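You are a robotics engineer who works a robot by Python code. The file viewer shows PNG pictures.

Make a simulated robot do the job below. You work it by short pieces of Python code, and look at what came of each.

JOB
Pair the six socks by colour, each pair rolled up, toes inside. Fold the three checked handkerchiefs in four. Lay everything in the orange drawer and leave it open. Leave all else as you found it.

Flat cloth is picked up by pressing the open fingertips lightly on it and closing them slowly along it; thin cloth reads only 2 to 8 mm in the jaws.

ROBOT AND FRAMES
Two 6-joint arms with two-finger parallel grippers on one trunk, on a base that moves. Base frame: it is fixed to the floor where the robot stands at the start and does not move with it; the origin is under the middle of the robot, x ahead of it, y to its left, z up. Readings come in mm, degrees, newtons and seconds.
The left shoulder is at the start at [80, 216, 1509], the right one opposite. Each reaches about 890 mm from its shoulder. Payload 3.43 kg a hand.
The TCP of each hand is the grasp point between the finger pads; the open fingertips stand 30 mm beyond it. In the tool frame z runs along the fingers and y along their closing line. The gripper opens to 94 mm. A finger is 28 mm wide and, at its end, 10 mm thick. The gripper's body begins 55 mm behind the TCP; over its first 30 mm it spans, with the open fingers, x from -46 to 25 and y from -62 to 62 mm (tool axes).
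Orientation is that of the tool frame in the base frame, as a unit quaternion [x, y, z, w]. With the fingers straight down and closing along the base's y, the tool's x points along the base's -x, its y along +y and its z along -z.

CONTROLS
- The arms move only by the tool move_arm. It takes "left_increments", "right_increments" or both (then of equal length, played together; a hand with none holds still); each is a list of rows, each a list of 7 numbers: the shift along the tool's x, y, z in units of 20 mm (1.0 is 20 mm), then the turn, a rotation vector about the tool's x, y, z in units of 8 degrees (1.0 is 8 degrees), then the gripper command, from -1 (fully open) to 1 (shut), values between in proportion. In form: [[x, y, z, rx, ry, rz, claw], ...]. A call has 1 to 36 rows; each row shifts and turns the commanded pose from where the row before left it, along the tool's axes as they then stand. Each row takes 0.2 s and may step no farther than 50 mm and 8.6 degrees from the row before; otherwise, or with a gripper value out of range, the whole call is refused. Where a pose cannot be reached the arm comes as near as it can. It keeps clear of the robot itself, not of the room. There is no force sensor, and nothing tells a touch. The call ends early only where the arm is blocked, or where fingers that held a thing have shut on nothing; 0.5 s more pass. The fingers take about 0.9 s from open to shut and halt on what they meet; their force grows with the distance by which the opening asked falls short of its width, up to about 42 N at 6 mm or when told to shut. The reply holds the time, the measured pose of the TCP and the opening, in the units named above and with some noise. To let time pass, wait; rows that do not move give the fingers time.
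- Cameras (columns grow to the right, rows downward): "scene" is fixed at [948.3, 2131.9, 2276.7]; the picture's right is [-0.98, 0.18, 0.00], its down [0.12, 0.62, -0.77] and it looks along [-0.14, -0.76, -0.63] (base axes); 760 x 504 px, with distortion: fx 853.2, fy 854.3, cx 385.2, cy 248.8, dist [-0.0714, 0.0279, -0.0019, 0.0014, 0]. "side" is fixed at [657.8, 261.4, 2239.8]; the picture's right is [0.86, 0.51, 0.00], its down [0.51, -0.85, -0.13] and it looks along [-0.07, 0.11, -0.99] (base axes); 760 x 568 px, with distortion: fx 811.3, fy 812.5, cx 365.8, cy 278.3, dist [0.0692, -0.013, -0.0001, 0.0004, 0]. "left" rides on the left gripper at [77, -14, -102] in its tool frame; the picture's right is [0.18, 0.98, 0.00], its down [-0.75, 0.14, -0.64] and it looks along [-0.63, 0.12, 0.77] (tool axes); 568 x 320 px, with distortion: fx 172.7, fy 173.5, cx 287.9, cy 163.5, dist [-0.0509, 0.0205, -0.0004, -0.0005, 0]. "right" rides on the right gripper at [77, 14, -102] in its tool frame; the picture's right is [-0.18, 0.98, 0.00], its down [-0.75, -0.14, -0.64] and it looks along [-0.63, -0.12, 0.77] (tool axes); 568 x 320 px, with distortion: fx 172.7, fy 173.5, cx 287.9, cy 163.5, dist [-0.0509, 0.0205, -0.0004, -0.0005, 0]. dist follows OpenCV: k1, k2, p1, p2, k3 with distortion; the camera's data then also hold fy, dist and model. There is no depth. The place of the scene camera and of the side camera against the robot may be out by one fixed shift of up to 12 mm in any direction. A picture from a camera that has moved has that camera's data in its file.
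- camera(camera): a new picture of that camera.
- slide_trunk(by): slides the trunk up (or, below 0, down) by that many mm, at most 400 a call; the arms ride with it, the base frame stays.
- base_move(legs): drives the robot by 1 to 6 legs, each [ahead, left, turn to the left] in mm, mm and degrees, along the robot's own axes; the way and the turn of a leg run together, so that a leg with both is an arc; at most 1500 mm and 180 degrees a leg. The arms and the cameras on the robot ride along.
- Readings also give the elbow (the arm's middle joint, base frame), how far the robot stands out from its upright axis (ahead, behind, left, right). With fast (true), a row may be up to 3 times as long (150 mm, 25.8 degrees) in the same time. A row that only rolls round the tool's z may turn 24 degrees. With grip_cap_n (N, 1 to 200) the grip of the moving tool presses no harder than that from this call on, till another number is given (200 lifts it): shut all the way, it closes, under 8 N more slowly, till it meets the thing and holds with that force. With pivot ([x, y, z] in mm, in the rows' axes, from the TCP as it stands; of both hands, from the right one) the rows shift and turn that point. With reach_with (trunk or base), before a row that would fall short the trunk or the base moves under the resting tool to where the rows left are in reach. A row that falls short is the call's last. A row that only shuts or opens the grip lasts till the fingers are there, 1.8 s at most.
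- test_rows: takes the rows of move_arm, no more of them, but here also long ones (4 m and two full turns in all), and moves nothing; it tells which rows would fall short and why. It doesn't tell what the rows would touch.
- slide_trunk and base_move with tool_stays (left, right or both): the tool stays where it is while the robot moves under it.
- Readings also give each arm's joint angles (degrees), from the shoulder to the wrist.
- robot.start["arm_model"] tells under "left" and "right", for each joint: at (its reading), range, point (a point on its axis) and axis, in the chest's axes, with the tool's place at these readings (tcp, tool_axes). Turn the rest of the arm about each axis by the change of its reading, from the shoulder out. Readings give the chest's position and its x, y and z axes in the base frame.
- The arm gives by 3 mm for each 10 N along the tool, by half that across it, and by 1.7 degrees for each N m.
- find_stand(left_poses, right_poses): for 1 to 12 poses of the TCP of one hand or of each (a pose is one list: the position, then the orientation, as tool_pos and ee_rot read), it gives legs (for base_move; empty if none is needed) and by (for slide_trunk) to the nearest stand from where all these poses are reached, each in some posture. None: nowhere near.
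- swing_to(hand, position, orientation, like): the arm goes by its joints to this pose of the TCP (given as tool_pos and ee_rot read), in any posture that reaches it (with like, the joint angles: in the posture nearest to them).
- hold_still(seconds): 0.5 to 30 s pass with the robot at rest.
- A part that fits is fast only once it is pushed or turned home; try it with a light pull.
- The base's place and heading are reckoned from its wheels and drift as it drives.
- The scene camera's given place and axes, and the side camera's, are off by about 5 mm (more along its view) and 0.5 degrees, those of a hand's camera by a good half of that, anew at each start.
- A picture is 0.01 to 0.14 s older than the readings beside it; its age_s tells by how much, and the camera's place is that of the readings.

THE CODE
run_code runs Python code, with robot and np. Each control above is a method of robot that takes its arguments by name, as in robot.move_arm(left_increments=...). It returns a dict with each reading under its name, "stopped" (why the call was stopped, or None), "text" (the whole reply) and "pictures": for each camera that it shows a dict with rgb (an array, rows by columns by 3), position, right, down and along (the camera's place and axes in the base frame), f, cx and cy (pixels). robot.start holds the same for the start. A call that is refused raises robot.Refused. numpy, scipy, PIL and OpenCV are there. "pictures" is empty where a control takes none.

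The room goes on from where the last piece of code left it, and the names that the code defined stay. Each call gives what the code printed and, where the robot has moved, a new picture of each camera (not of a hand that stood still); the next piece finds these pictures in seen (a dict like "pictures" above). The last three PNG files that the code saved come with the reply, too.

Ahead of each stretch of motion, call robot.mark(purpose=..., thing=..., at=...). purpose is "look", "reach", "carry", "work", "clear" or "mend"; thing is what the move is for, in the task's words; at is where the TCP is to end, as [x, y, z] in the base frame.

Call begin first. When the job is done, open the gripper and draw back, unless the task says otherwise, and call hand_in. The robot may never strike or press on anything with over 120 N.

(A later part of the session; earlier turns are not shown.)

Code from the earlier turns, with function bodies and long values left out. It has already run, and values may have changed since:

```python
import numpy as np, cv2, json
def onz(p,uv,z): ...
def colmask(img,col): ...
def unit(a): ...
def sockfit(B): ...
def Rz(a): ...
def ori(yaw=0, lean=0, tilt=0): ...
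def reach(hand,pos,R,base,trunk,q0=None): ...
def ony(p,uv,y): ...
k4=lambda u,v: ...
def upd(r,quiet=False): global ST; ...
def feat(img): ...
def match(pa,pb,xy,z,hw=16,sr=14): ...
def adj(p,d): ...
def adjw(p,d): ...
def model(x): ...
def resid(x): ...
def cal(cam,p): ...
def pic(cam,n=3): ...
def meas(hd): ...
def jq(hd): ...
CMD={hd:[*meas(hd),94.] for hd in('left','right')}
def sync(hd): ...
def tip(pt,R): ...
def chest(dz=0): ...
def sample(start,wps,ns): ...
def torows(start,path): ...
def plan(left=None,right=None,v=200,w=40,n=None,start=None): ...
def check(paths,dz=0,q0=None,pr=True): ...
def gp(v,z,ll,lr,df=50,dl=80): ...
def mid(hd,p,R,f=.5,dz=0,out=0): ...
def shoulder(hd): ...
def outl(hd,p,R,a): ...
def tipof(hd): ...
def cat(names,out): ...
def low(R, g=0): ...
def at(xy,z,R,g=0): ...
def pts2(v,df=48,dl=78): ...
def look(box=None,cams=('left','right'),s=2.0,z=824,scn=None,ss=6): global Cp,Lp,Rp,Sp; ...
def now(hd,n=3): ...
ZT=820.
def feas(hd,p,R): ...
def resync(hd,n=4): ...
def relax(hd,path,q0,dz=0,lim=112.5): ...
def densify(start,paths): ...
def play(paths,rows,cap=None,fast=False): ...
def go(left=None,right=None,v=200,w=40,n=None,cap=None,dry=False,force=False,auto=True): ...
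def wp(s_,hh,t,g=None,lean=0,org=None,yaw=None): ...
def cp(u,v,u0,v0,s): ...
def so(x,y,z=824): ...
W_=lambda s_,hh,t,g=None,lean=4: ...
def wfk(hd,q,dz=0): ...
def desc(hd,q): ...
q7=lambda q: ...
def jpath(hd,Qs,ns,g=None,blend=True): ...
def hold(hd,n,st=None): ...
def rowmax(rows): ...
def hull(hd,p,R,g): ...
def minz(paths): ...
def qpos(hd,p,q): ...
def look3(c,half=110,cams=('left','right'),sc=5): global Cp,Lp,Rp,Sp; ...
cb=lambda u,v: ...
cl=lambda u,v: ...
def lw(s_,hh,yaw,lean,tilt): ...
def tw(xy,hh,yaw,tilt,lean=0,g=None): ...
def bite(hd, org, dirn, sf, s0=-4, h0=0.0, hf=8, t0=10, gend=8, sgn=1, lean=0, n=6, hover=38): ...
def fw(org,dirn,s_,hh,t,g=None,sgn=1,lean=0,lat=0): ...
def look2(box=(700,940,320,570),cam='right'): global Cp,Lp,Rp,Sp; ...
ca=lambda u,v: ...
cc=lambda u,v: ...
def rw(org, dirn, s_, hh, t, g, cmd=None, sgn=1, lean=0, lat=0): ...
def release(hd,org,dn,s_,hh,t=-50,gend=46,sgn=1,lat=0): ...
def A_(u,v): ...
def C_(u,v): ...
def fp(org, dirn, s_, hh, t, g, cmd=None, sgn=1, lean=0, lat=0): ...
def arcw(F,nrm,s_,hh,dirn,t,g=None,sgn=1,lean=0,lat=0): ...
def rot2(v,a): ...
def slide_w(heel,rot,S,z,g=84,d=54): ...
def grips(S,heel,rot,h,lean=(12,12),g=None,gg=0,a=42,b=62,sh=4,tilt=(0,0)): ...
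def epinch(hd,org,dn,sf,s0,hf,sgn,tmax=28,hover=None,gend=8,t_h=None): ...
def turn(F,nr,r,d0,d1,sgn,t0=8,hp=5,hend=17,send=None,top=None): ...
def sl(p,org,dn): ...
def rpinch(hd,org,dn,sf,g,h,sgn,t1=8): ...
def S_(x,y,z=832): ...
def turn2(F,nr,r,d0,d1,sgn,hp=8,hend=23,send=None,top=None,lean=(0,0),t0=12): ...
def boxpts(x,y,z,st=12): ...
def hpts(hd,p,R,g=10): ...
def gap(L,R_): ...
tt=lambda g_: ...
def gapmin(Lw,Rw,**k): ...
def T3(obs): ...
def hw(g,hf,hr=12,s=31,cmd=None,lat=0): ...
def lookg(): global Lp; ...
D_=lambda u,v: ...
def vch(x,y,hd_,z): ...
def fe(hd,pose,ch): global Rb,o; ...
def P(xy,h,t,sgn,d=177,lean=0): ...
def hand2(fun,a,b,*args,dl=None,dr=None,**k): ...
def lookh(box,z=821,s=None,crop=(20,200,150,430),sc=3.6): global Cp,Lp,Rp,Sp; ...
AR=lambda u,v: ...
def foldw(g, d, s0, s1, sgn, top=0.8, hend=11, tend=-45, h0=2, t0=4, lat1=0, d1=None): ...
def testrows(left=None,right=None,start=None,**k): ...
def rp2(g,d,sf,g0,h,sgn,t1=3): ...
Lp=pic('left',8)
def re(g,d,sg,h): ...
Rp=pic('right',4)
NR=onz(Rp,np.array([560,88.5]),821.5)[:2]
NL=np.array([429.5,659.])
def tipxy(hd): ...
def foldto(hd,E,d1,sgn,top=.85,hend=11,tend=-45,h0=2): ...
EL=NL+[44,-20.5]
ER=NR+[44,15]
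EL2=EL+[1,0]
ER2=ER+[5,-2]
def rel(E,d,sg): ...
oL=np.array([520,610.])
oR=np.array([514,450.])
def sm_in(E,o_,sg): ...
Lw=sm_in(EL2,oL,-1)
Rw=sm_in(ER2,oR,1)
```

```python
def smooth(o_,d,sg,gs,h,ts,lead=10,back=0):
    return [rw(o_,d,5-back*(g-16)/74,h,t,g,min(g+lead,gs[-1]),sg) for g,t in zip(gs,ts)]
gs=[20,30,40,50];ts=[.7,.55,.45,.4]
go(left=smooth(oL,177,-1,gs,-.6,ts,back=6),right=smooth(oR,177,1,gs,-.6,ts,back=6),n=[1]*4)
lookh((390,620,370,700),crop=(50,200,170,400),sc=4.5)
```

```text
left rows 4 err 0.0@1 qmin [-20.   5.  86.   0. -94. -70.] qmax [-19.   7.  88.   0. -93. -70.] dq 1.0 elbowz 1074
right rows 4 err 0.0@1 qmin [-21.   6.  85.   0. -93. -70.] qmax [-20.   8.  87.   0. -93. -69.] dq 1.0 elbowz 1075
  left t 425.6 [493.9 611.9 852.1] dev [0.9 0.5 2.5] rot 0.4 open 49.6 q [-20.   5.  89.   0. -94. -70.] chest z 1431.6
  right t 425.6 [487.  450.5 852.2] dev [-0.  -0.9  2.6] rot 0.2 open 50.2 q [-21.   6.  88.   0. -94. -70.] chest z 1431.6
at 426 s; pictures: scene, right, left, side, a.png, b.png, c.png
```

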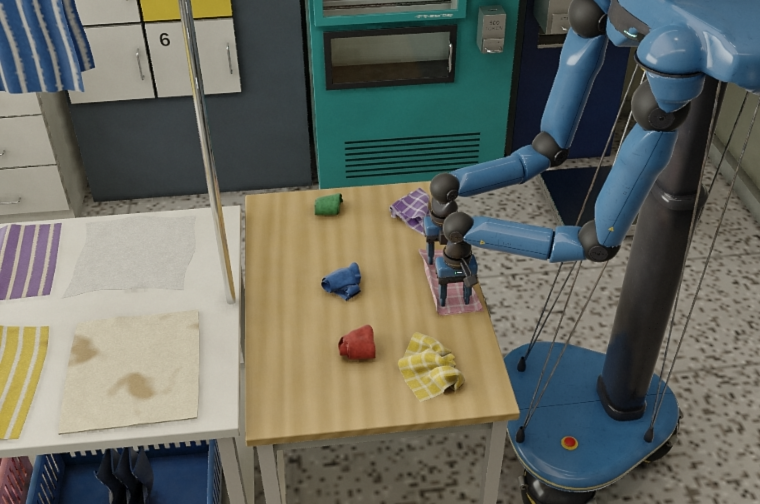

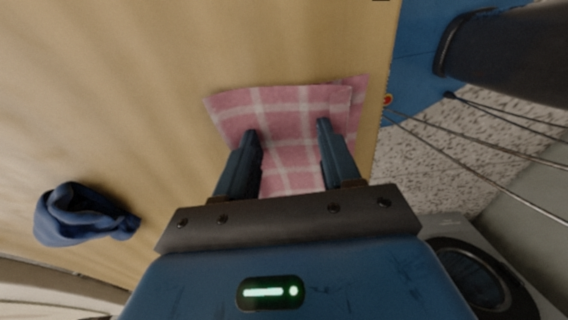

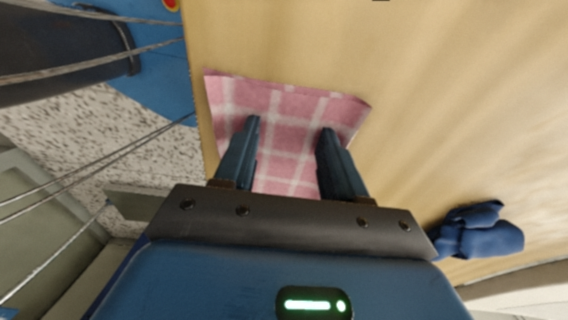

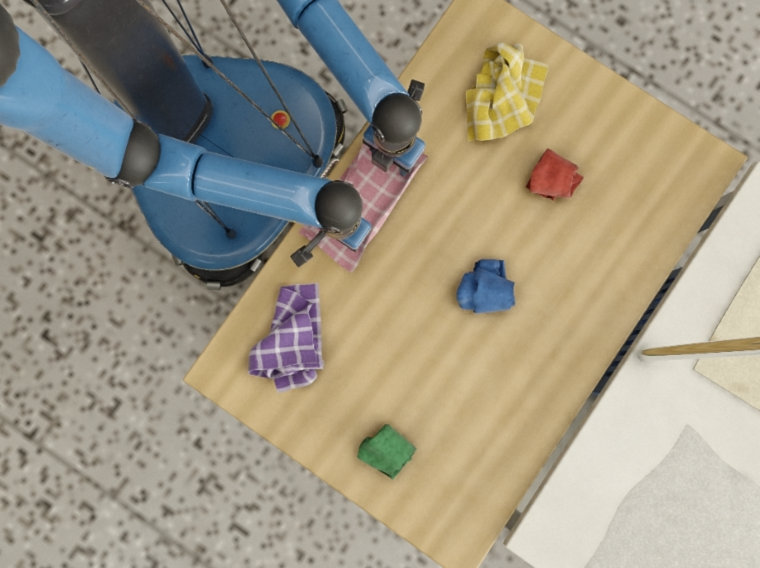

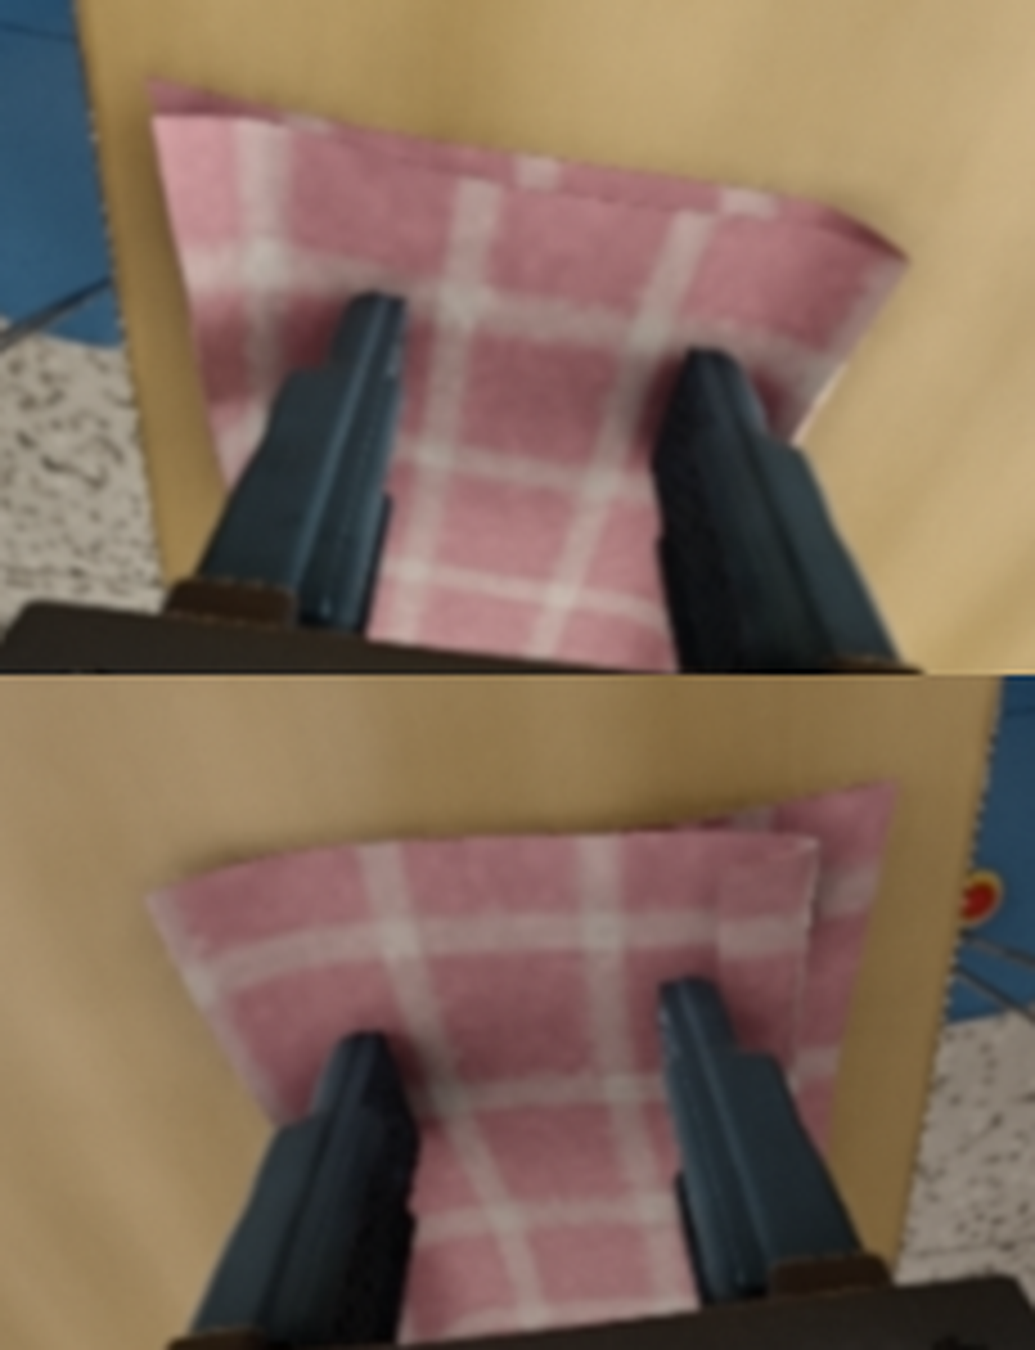

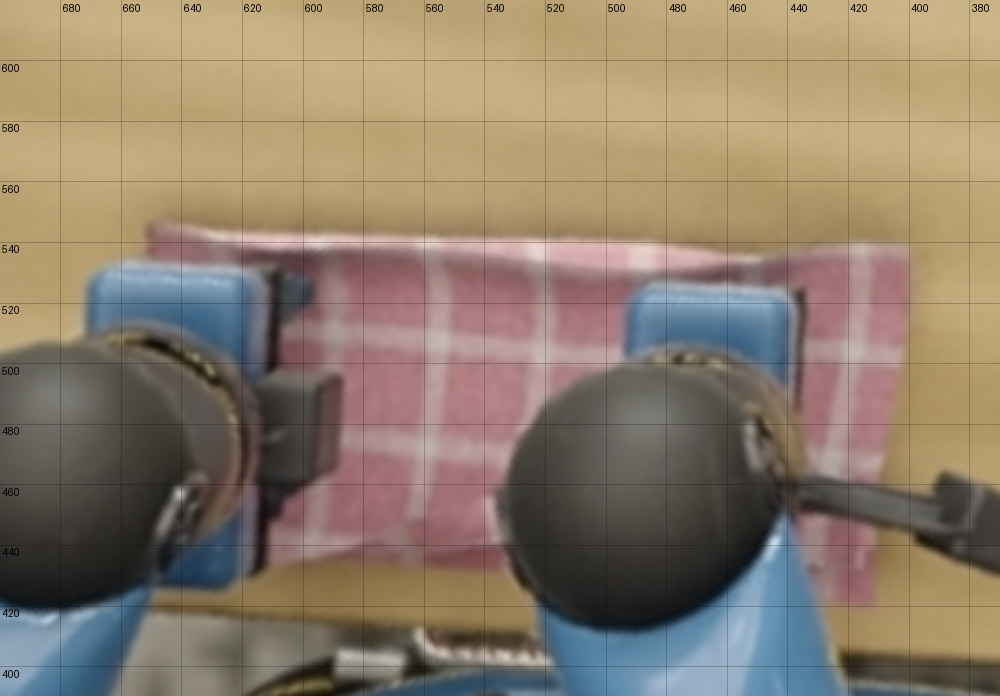

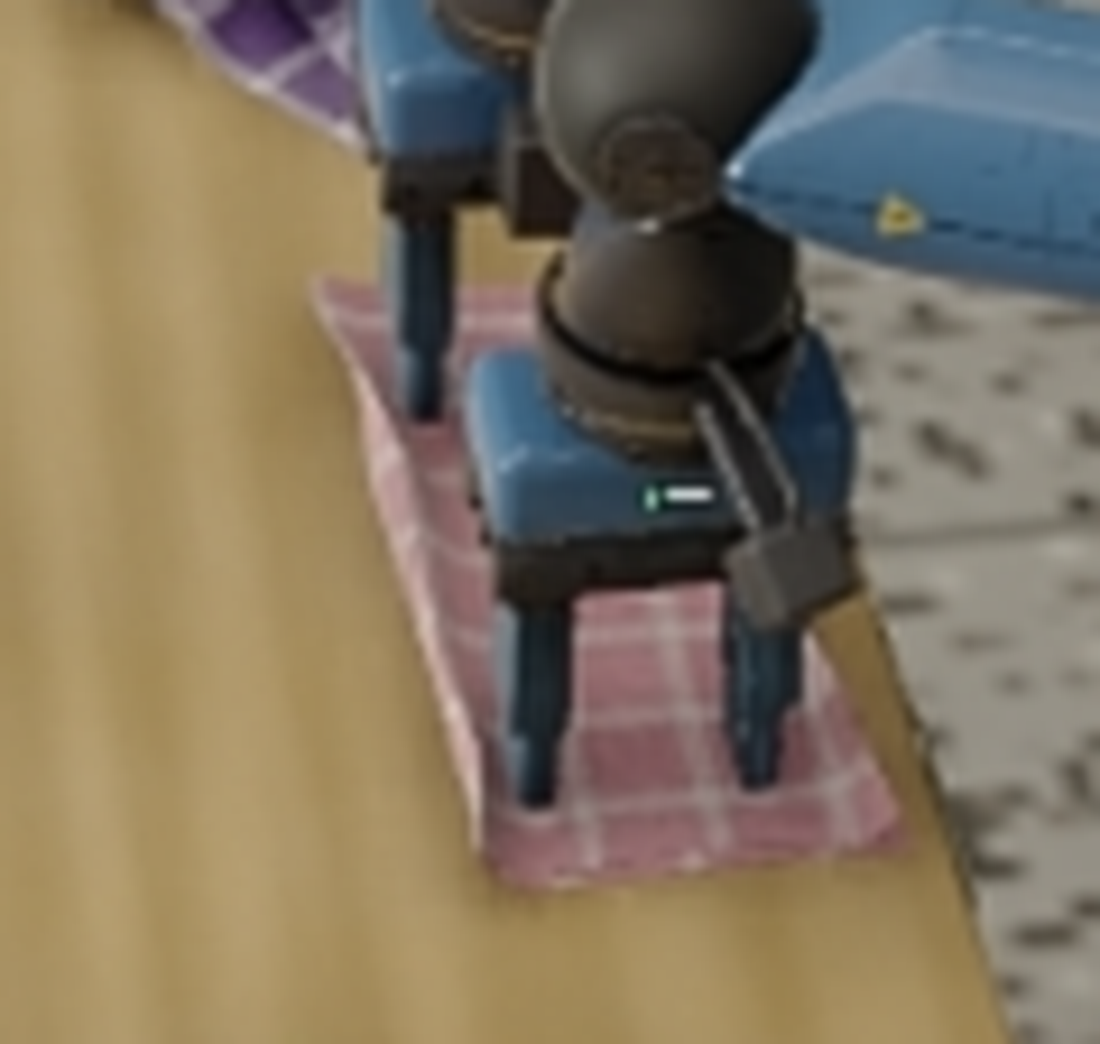

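```python
go(right=smooth(oR,177,1,[57,66],-.6,[.35,.3],back=6),n=[1,1])
robot.mark(purpose='clear',thing='pink handkerchief',at=[495,612,880])
def up(hd,dz,dxy=(0,0),g=None):p,R=CMD[hd][:2];return (p+[dxy[0],dxy[1],dz],R,g)
go(left=[up('left',6),up('left',30,(0,4))],right=[up('right',6),up('right',30,(0,-4))],n=[1,1])
lookh((390,620,370,700),crop=(30,200,170,400),sc=4)
```

```text
right rows 2 err 0.0@1 qmin [-21.   5.  88.   0. -94. -69.] qmax [-21.   5.  89.   0. -93. -69.] dq 1.0 elbowz 1074
  right t 426.9 [480.3 450.4 852.5] dev [ 0.  -1.4  2.9] rot 0.1 open 66.1 q [-21.   4.  89.   0. -94. -69.] chest z 1431.6
left rows 2 err 0.0@0 qmin [-20.   5.  89.   0. -99. -70.] qmax [-19.   5.  94.   0. -95. -70.] dq 5.0 elbowz 1074
right rows 2 err 0.0@0 qmin [-21.   4.  90.   0. -99. -70.] qmax [-21.   5.  94.   0. -95. -69.] dq 5.0 elbowz 1073
  left t 427.8 [492.5 616.4 880.8] dev [-0.5  1.   1.2] rot 0.3 open 49.6 q [-19.   4.  95.   0. -99. -70.] chest z 1431.6
  right t 427.8 [479.5 446.6 882.3] dev [-0.8 -1.2  2.7] rot 0.1 open 66.3 q [-20.   4.  95.   0. -99. -70.] chest z 1431.6
at 428 s; pictures: scene, right, left, side, a.png, b.png, c.png
```

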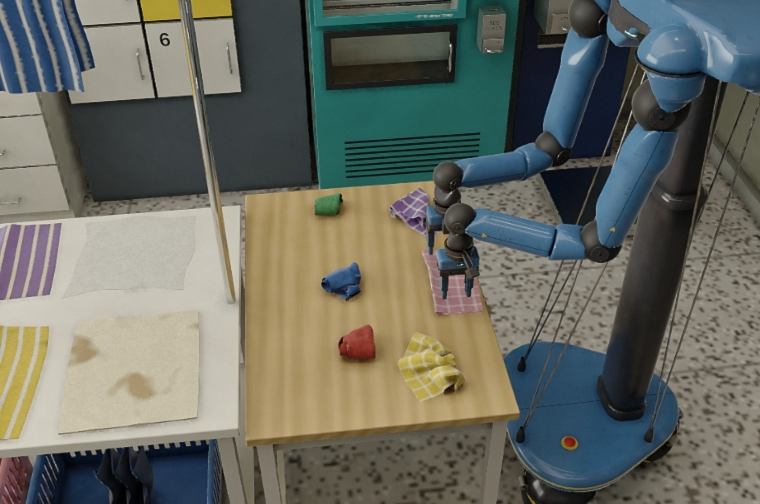

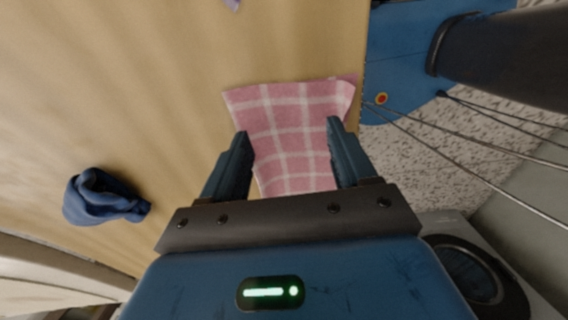

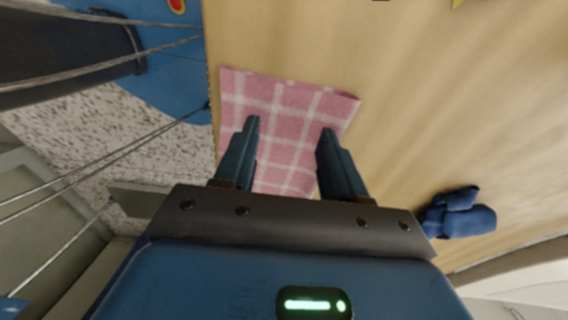

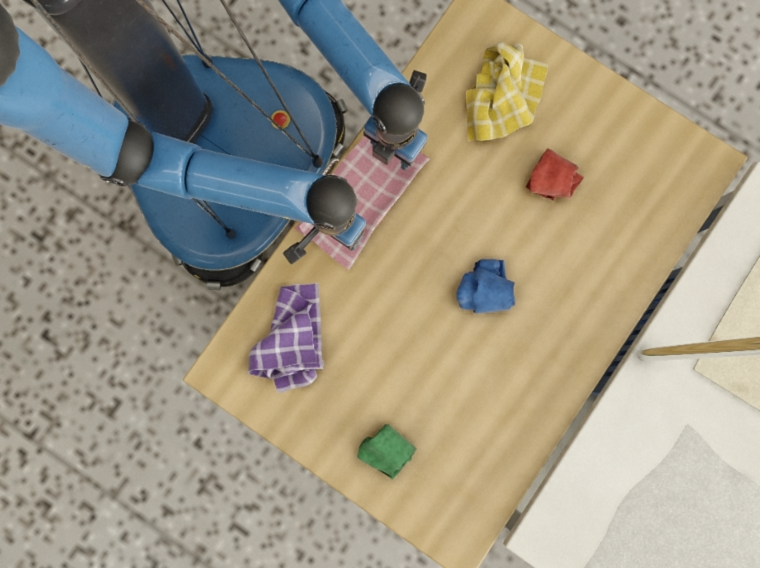

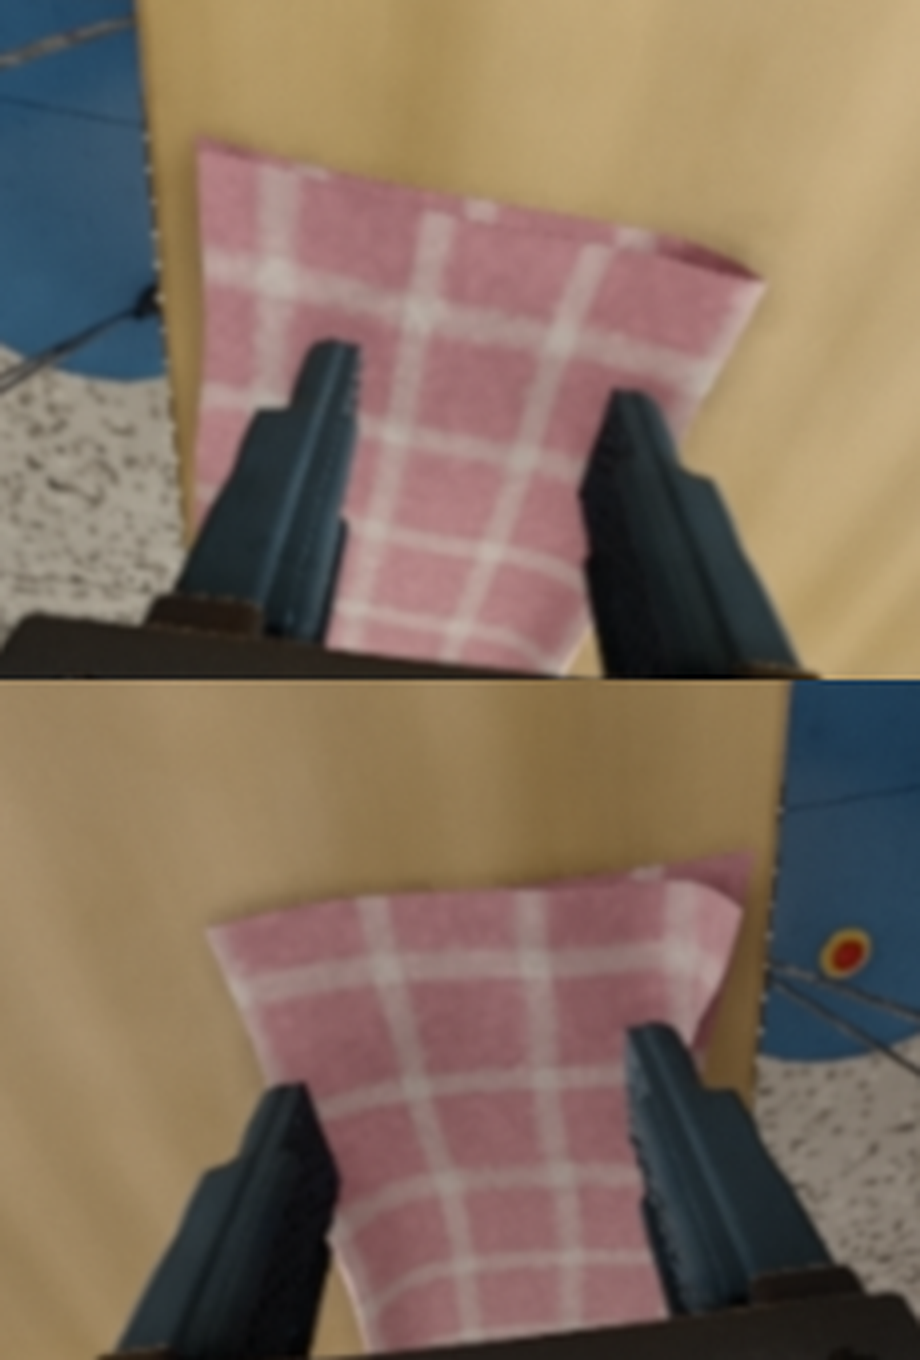

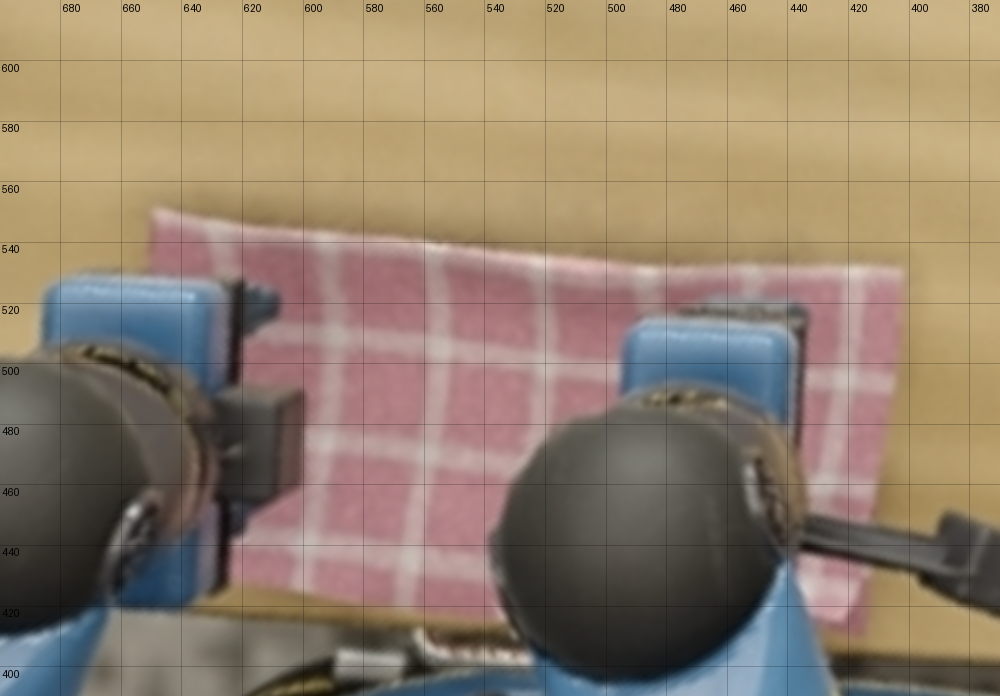

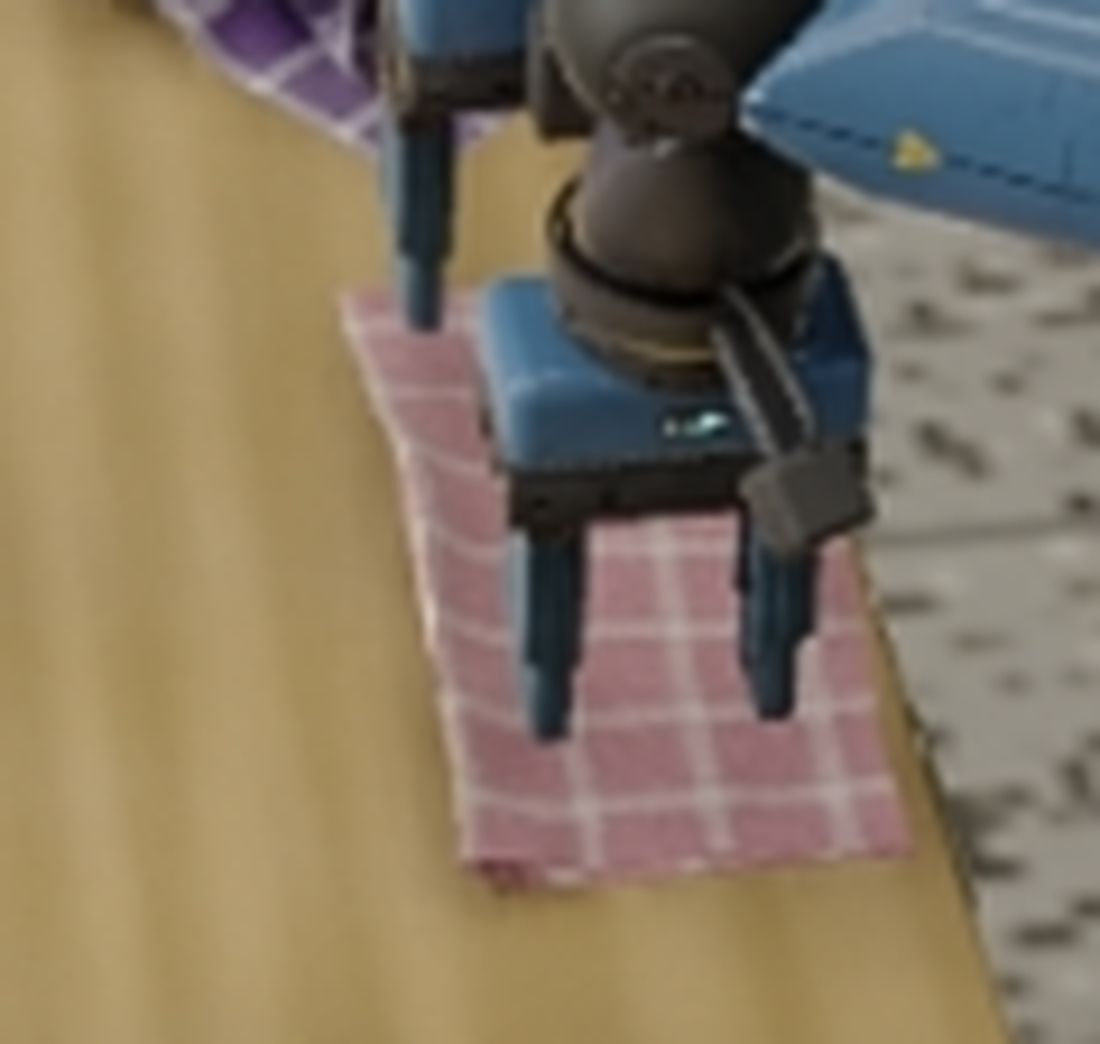

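```python
for uv in [(208,930),(380,898),(530,890),(690,880),(742,910),(755,853)]:print(uv,onz(Rp,AR(*uv),822)[:2])
for uv in [(198,138),(200,150),(430,212),(430,196),(600,243),(600,225),(765,285)]:print(uv,onz(Lp,A_(*uv),822)[:2])
gP=np.array([472.5,408.]);dP=85.5
hv=rw(gP,dP,7,30,0,34,None,1)
Rm=ori(-48,0);midL=(tip([485,540,ZT+55],Rm),Rm,42)
Rq=ori(80,0,0);Rq2=ori(70,8,0)
Rw=[(tip([505,330,ZT+105],Rq),Rq,50),(tip([545,175,ZT+105],Rq2),Rq2,34)]
Lw=[midL,hv]
print(gapmin(Lw,Rw,v=220,w=42))
robot.mark(purpose='reach',thing='pink handkerchief',at=hv[0].round().tolist())
go(left=Lw,right=Rw,v=220,w=42)
lookh((390,620,130,700),crop=(0,200,130,440),sc=3.4)
```

```text
(208, 930) [532.2 404.8]
(380, 898) [491.3 407.7]
(530, 890) [458.3 413.8]
(690, 880) [423.3 419.7]
(742, 910) [412.  428.8]
(755, 853) [409.2 417.2]
(198, 138) [430.5 657.5]
(200, 150) [430.7 655.3]
(430, 212) [478.6 649.1]
(430, 196) [478.3 652.3]
(600, 243) [516.5 647.5]
(600, 225) [515.5 651.2]
(765, 285) [556.6 643.7]
[ 70.  67.  68.  71.  75.  80.  88.  98. 109. 121. 132. 140.]
left rows 12 err 0.2@1 qmin [ -41.    5.   75.    0. -102.  -62.] qmax [-20.  19.  95.   0. -94.  40.] dq 10.0 elbowz 1074
right rows 12 err 0.2@11 qmin [ -20.    4.   90.   -0. -112.  -92.] qmax [  21.   18.  105.    8. -100.  -69.] dq 5.0 elbowz 1073
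  left t 430.8 [475.7 432.5 881.4] dev [1.3 0.6 1.4] rot 0.3 open 33.8 q [-41.  19.  75.  -0. -94.  40.] chest z 1431.6
  right t 430.8 [543.7 169.7 957.1] dev [ 0.1 -1.4  2.4] rot 0.2 open 34.2 q [  21.   18.   90.    8. -108.  -92.] chest z 1431.6
at 431 s; pictures: scene, right, left, side, a.png, b.png, c.png
```

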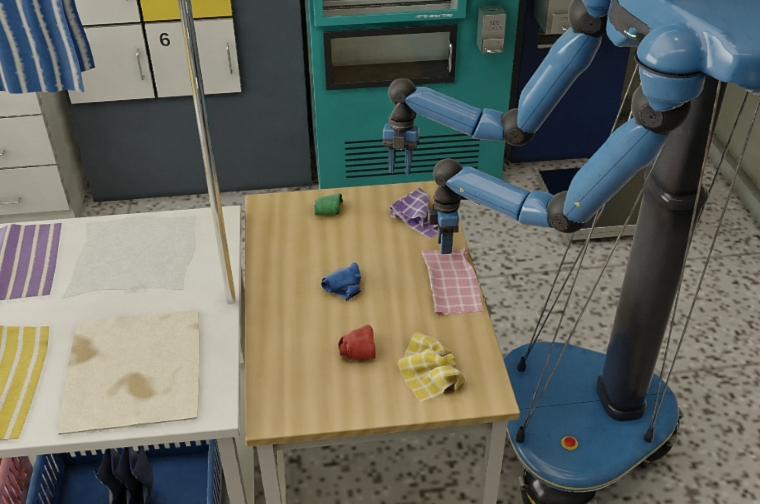

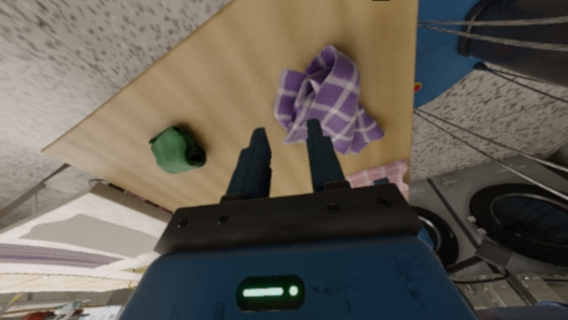

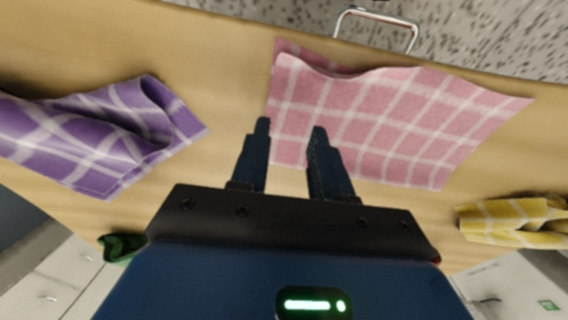

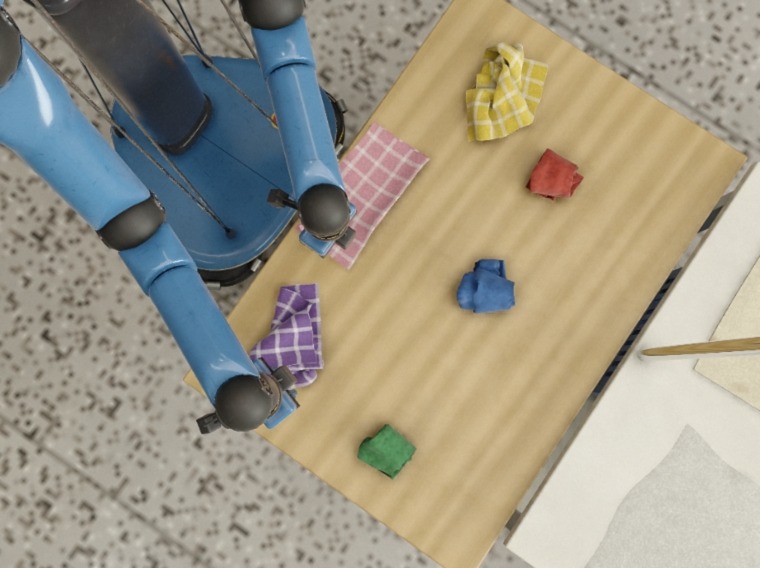

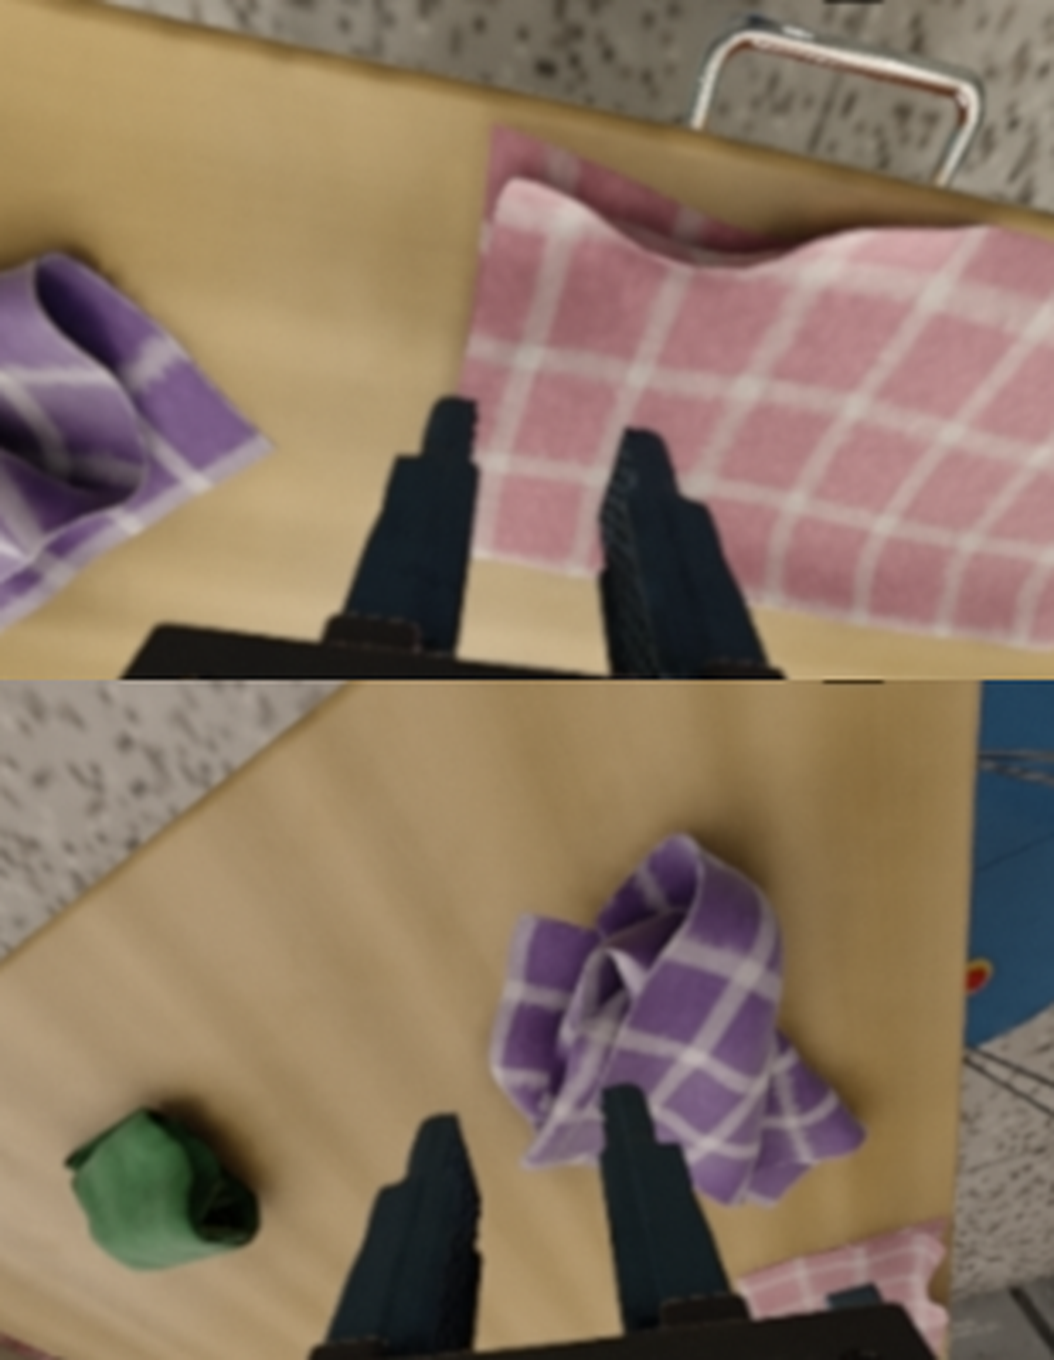

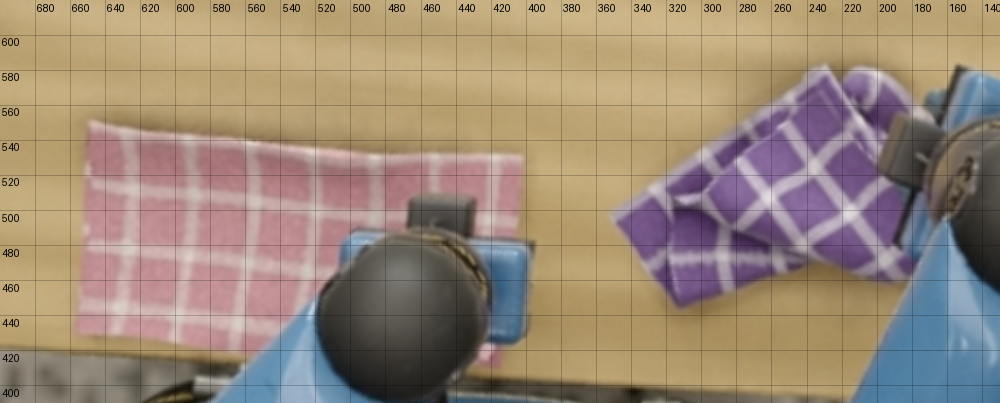

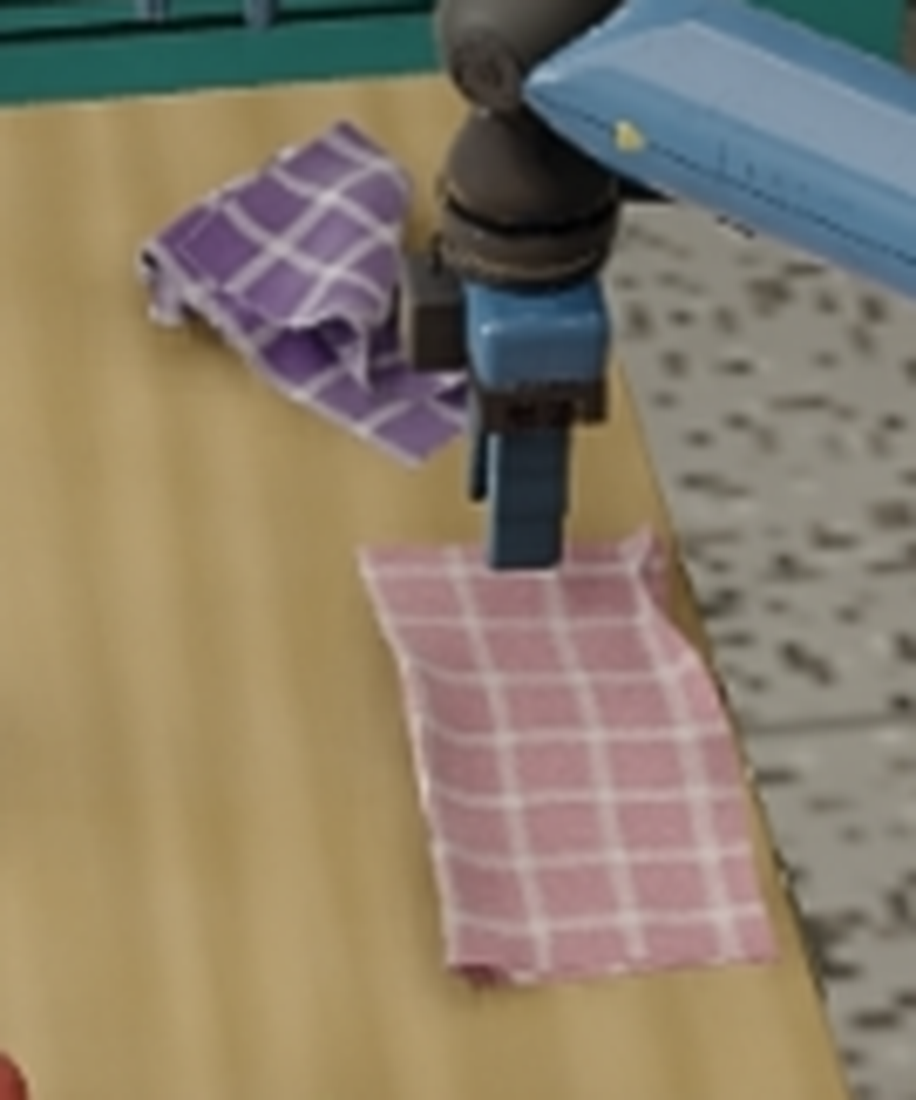

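```python
lookh((380,620,360,700))
print(CMD['left'][0],CMD['left'][2],CMD['right'][0])
```

```text
[474.4 431.9 880. ] 34.0 [543.6 171.1 954.7]
at 431 s; pictures: a.png, b.png, c.png
```

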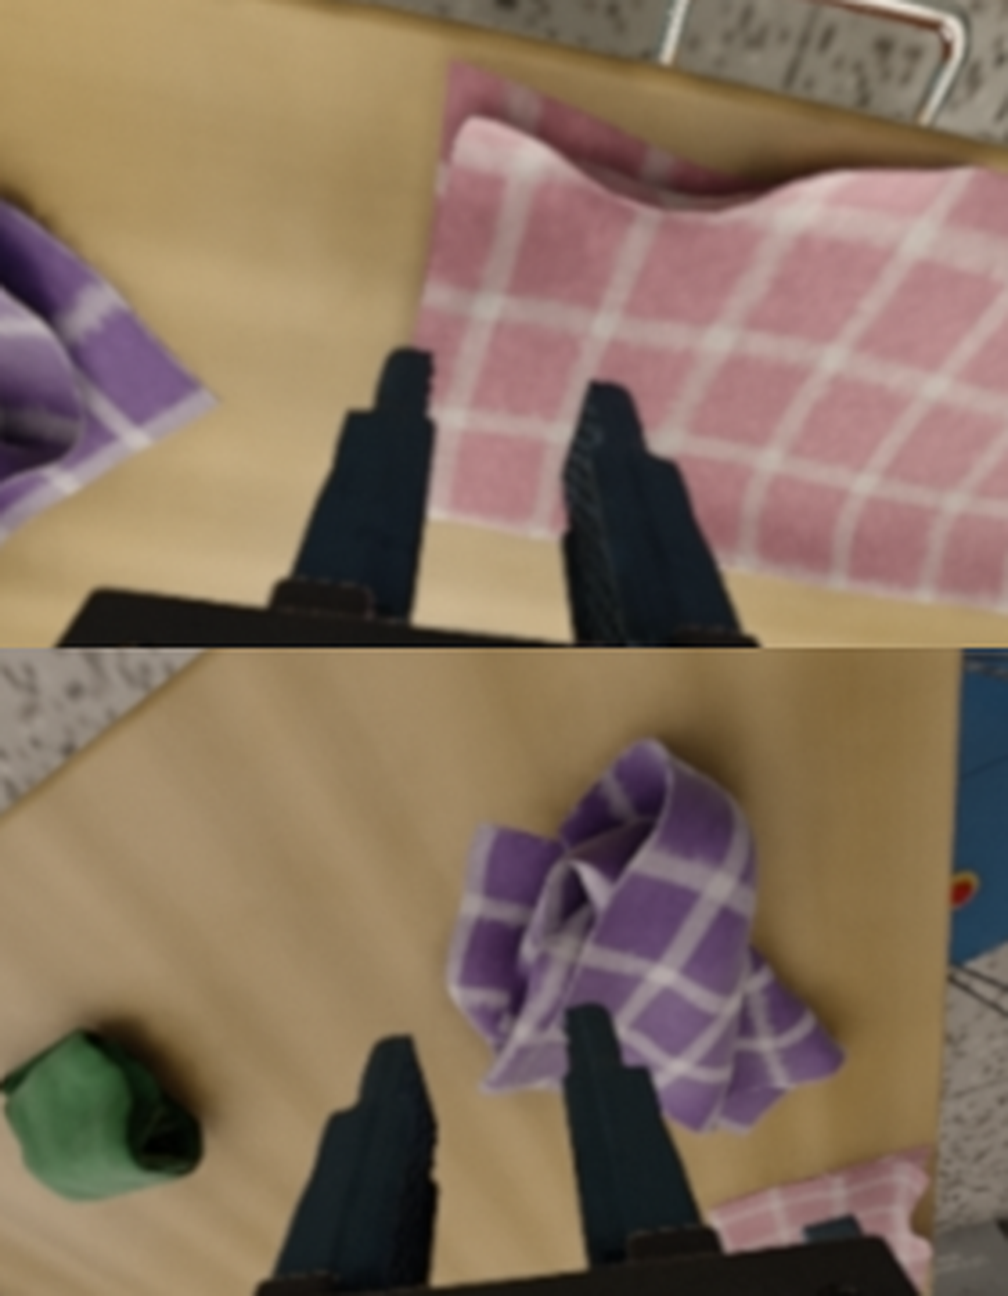

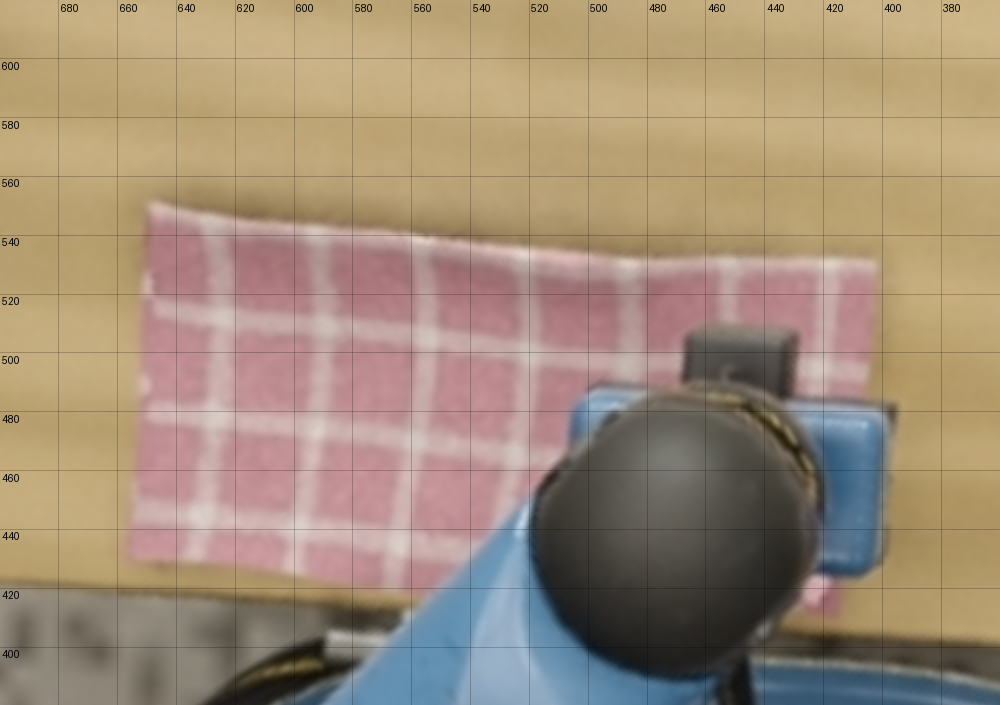

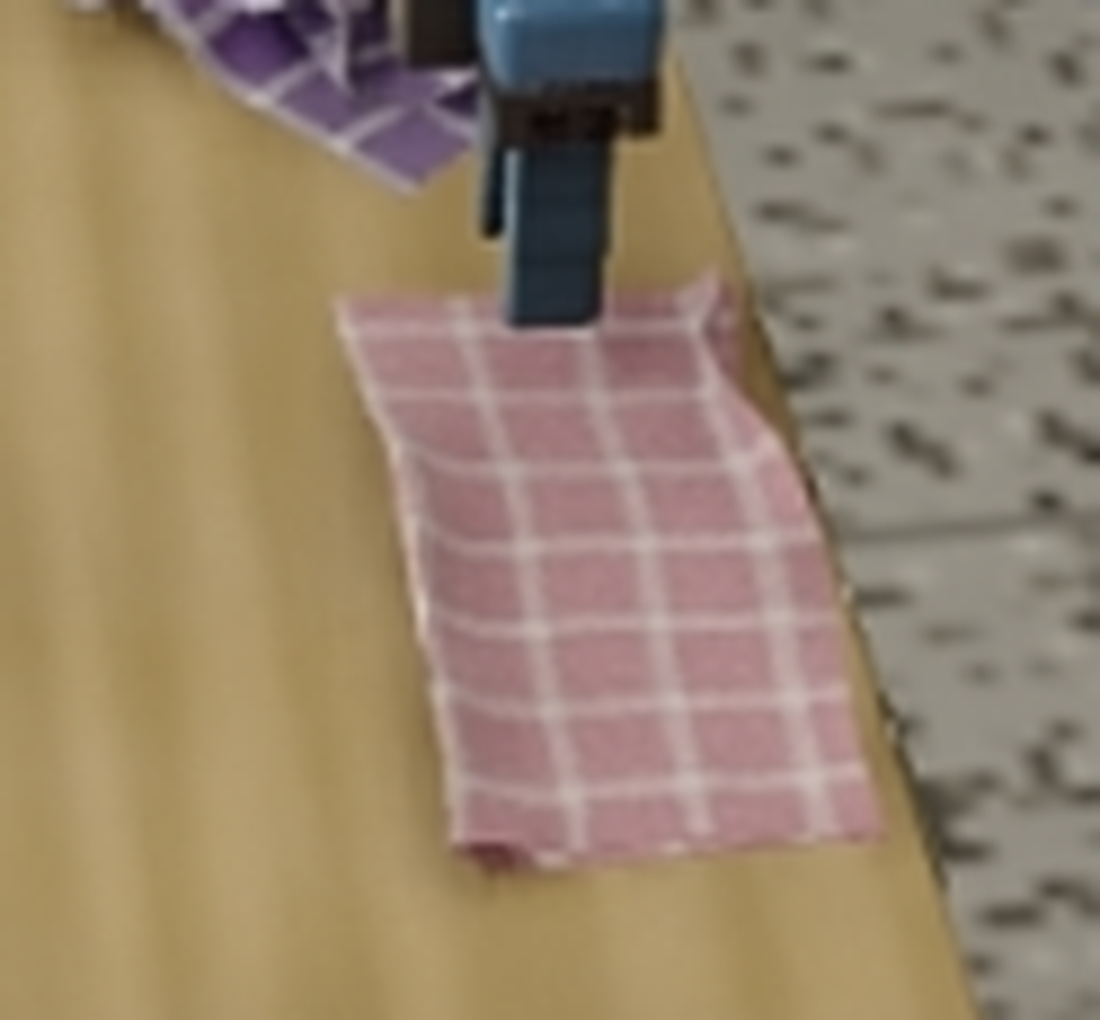

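```python
gP=np.array([472.5,410.3]);dP=85.5
w=rw(gP,dP,7,-1.5,0,34,None,1)
robot.mark(purpose='reach',thing='pink checked handkerchief',at=w[0].round().tolist())
go(left=[w],n=[3])
go(left=[(None,None,27),(None,None,19),(None,None,10),(None,None,0)],n=[1,1,1,1])
lookh((380,620,360,700))
```

```text
left rows 3 err 0.2@0 qmin [-41.  19.  69.   0. -92.  40.] qmax [-41.  19.  73.   0. -88.  40.] dq 3.0 elbowz 1101
  left t 431.9 [476.1 434.7 852.3] dev [1.7 0.5 3.8] rot 0.2 open 33.8 q [-41.  19.  69.   0. -88.  40.] chest z 1431.7
left rows 4 err 0.0@0 qmin [-41.  19.  68.   0. -88.  40.] qmax [-41.  19.  68.   0. -88.  40.] dq 0.0 elbowz 1103
  left t 438.8 [476.  434.8 852.4] dev [1.6 0.6 3.9] rot 0.5 open 1.9 q [-41.  19.  70.   0. -88.  40.] chest z 1431.6
at 439 s; pictures: scene, left, side, a.png, b.png, c.png
```

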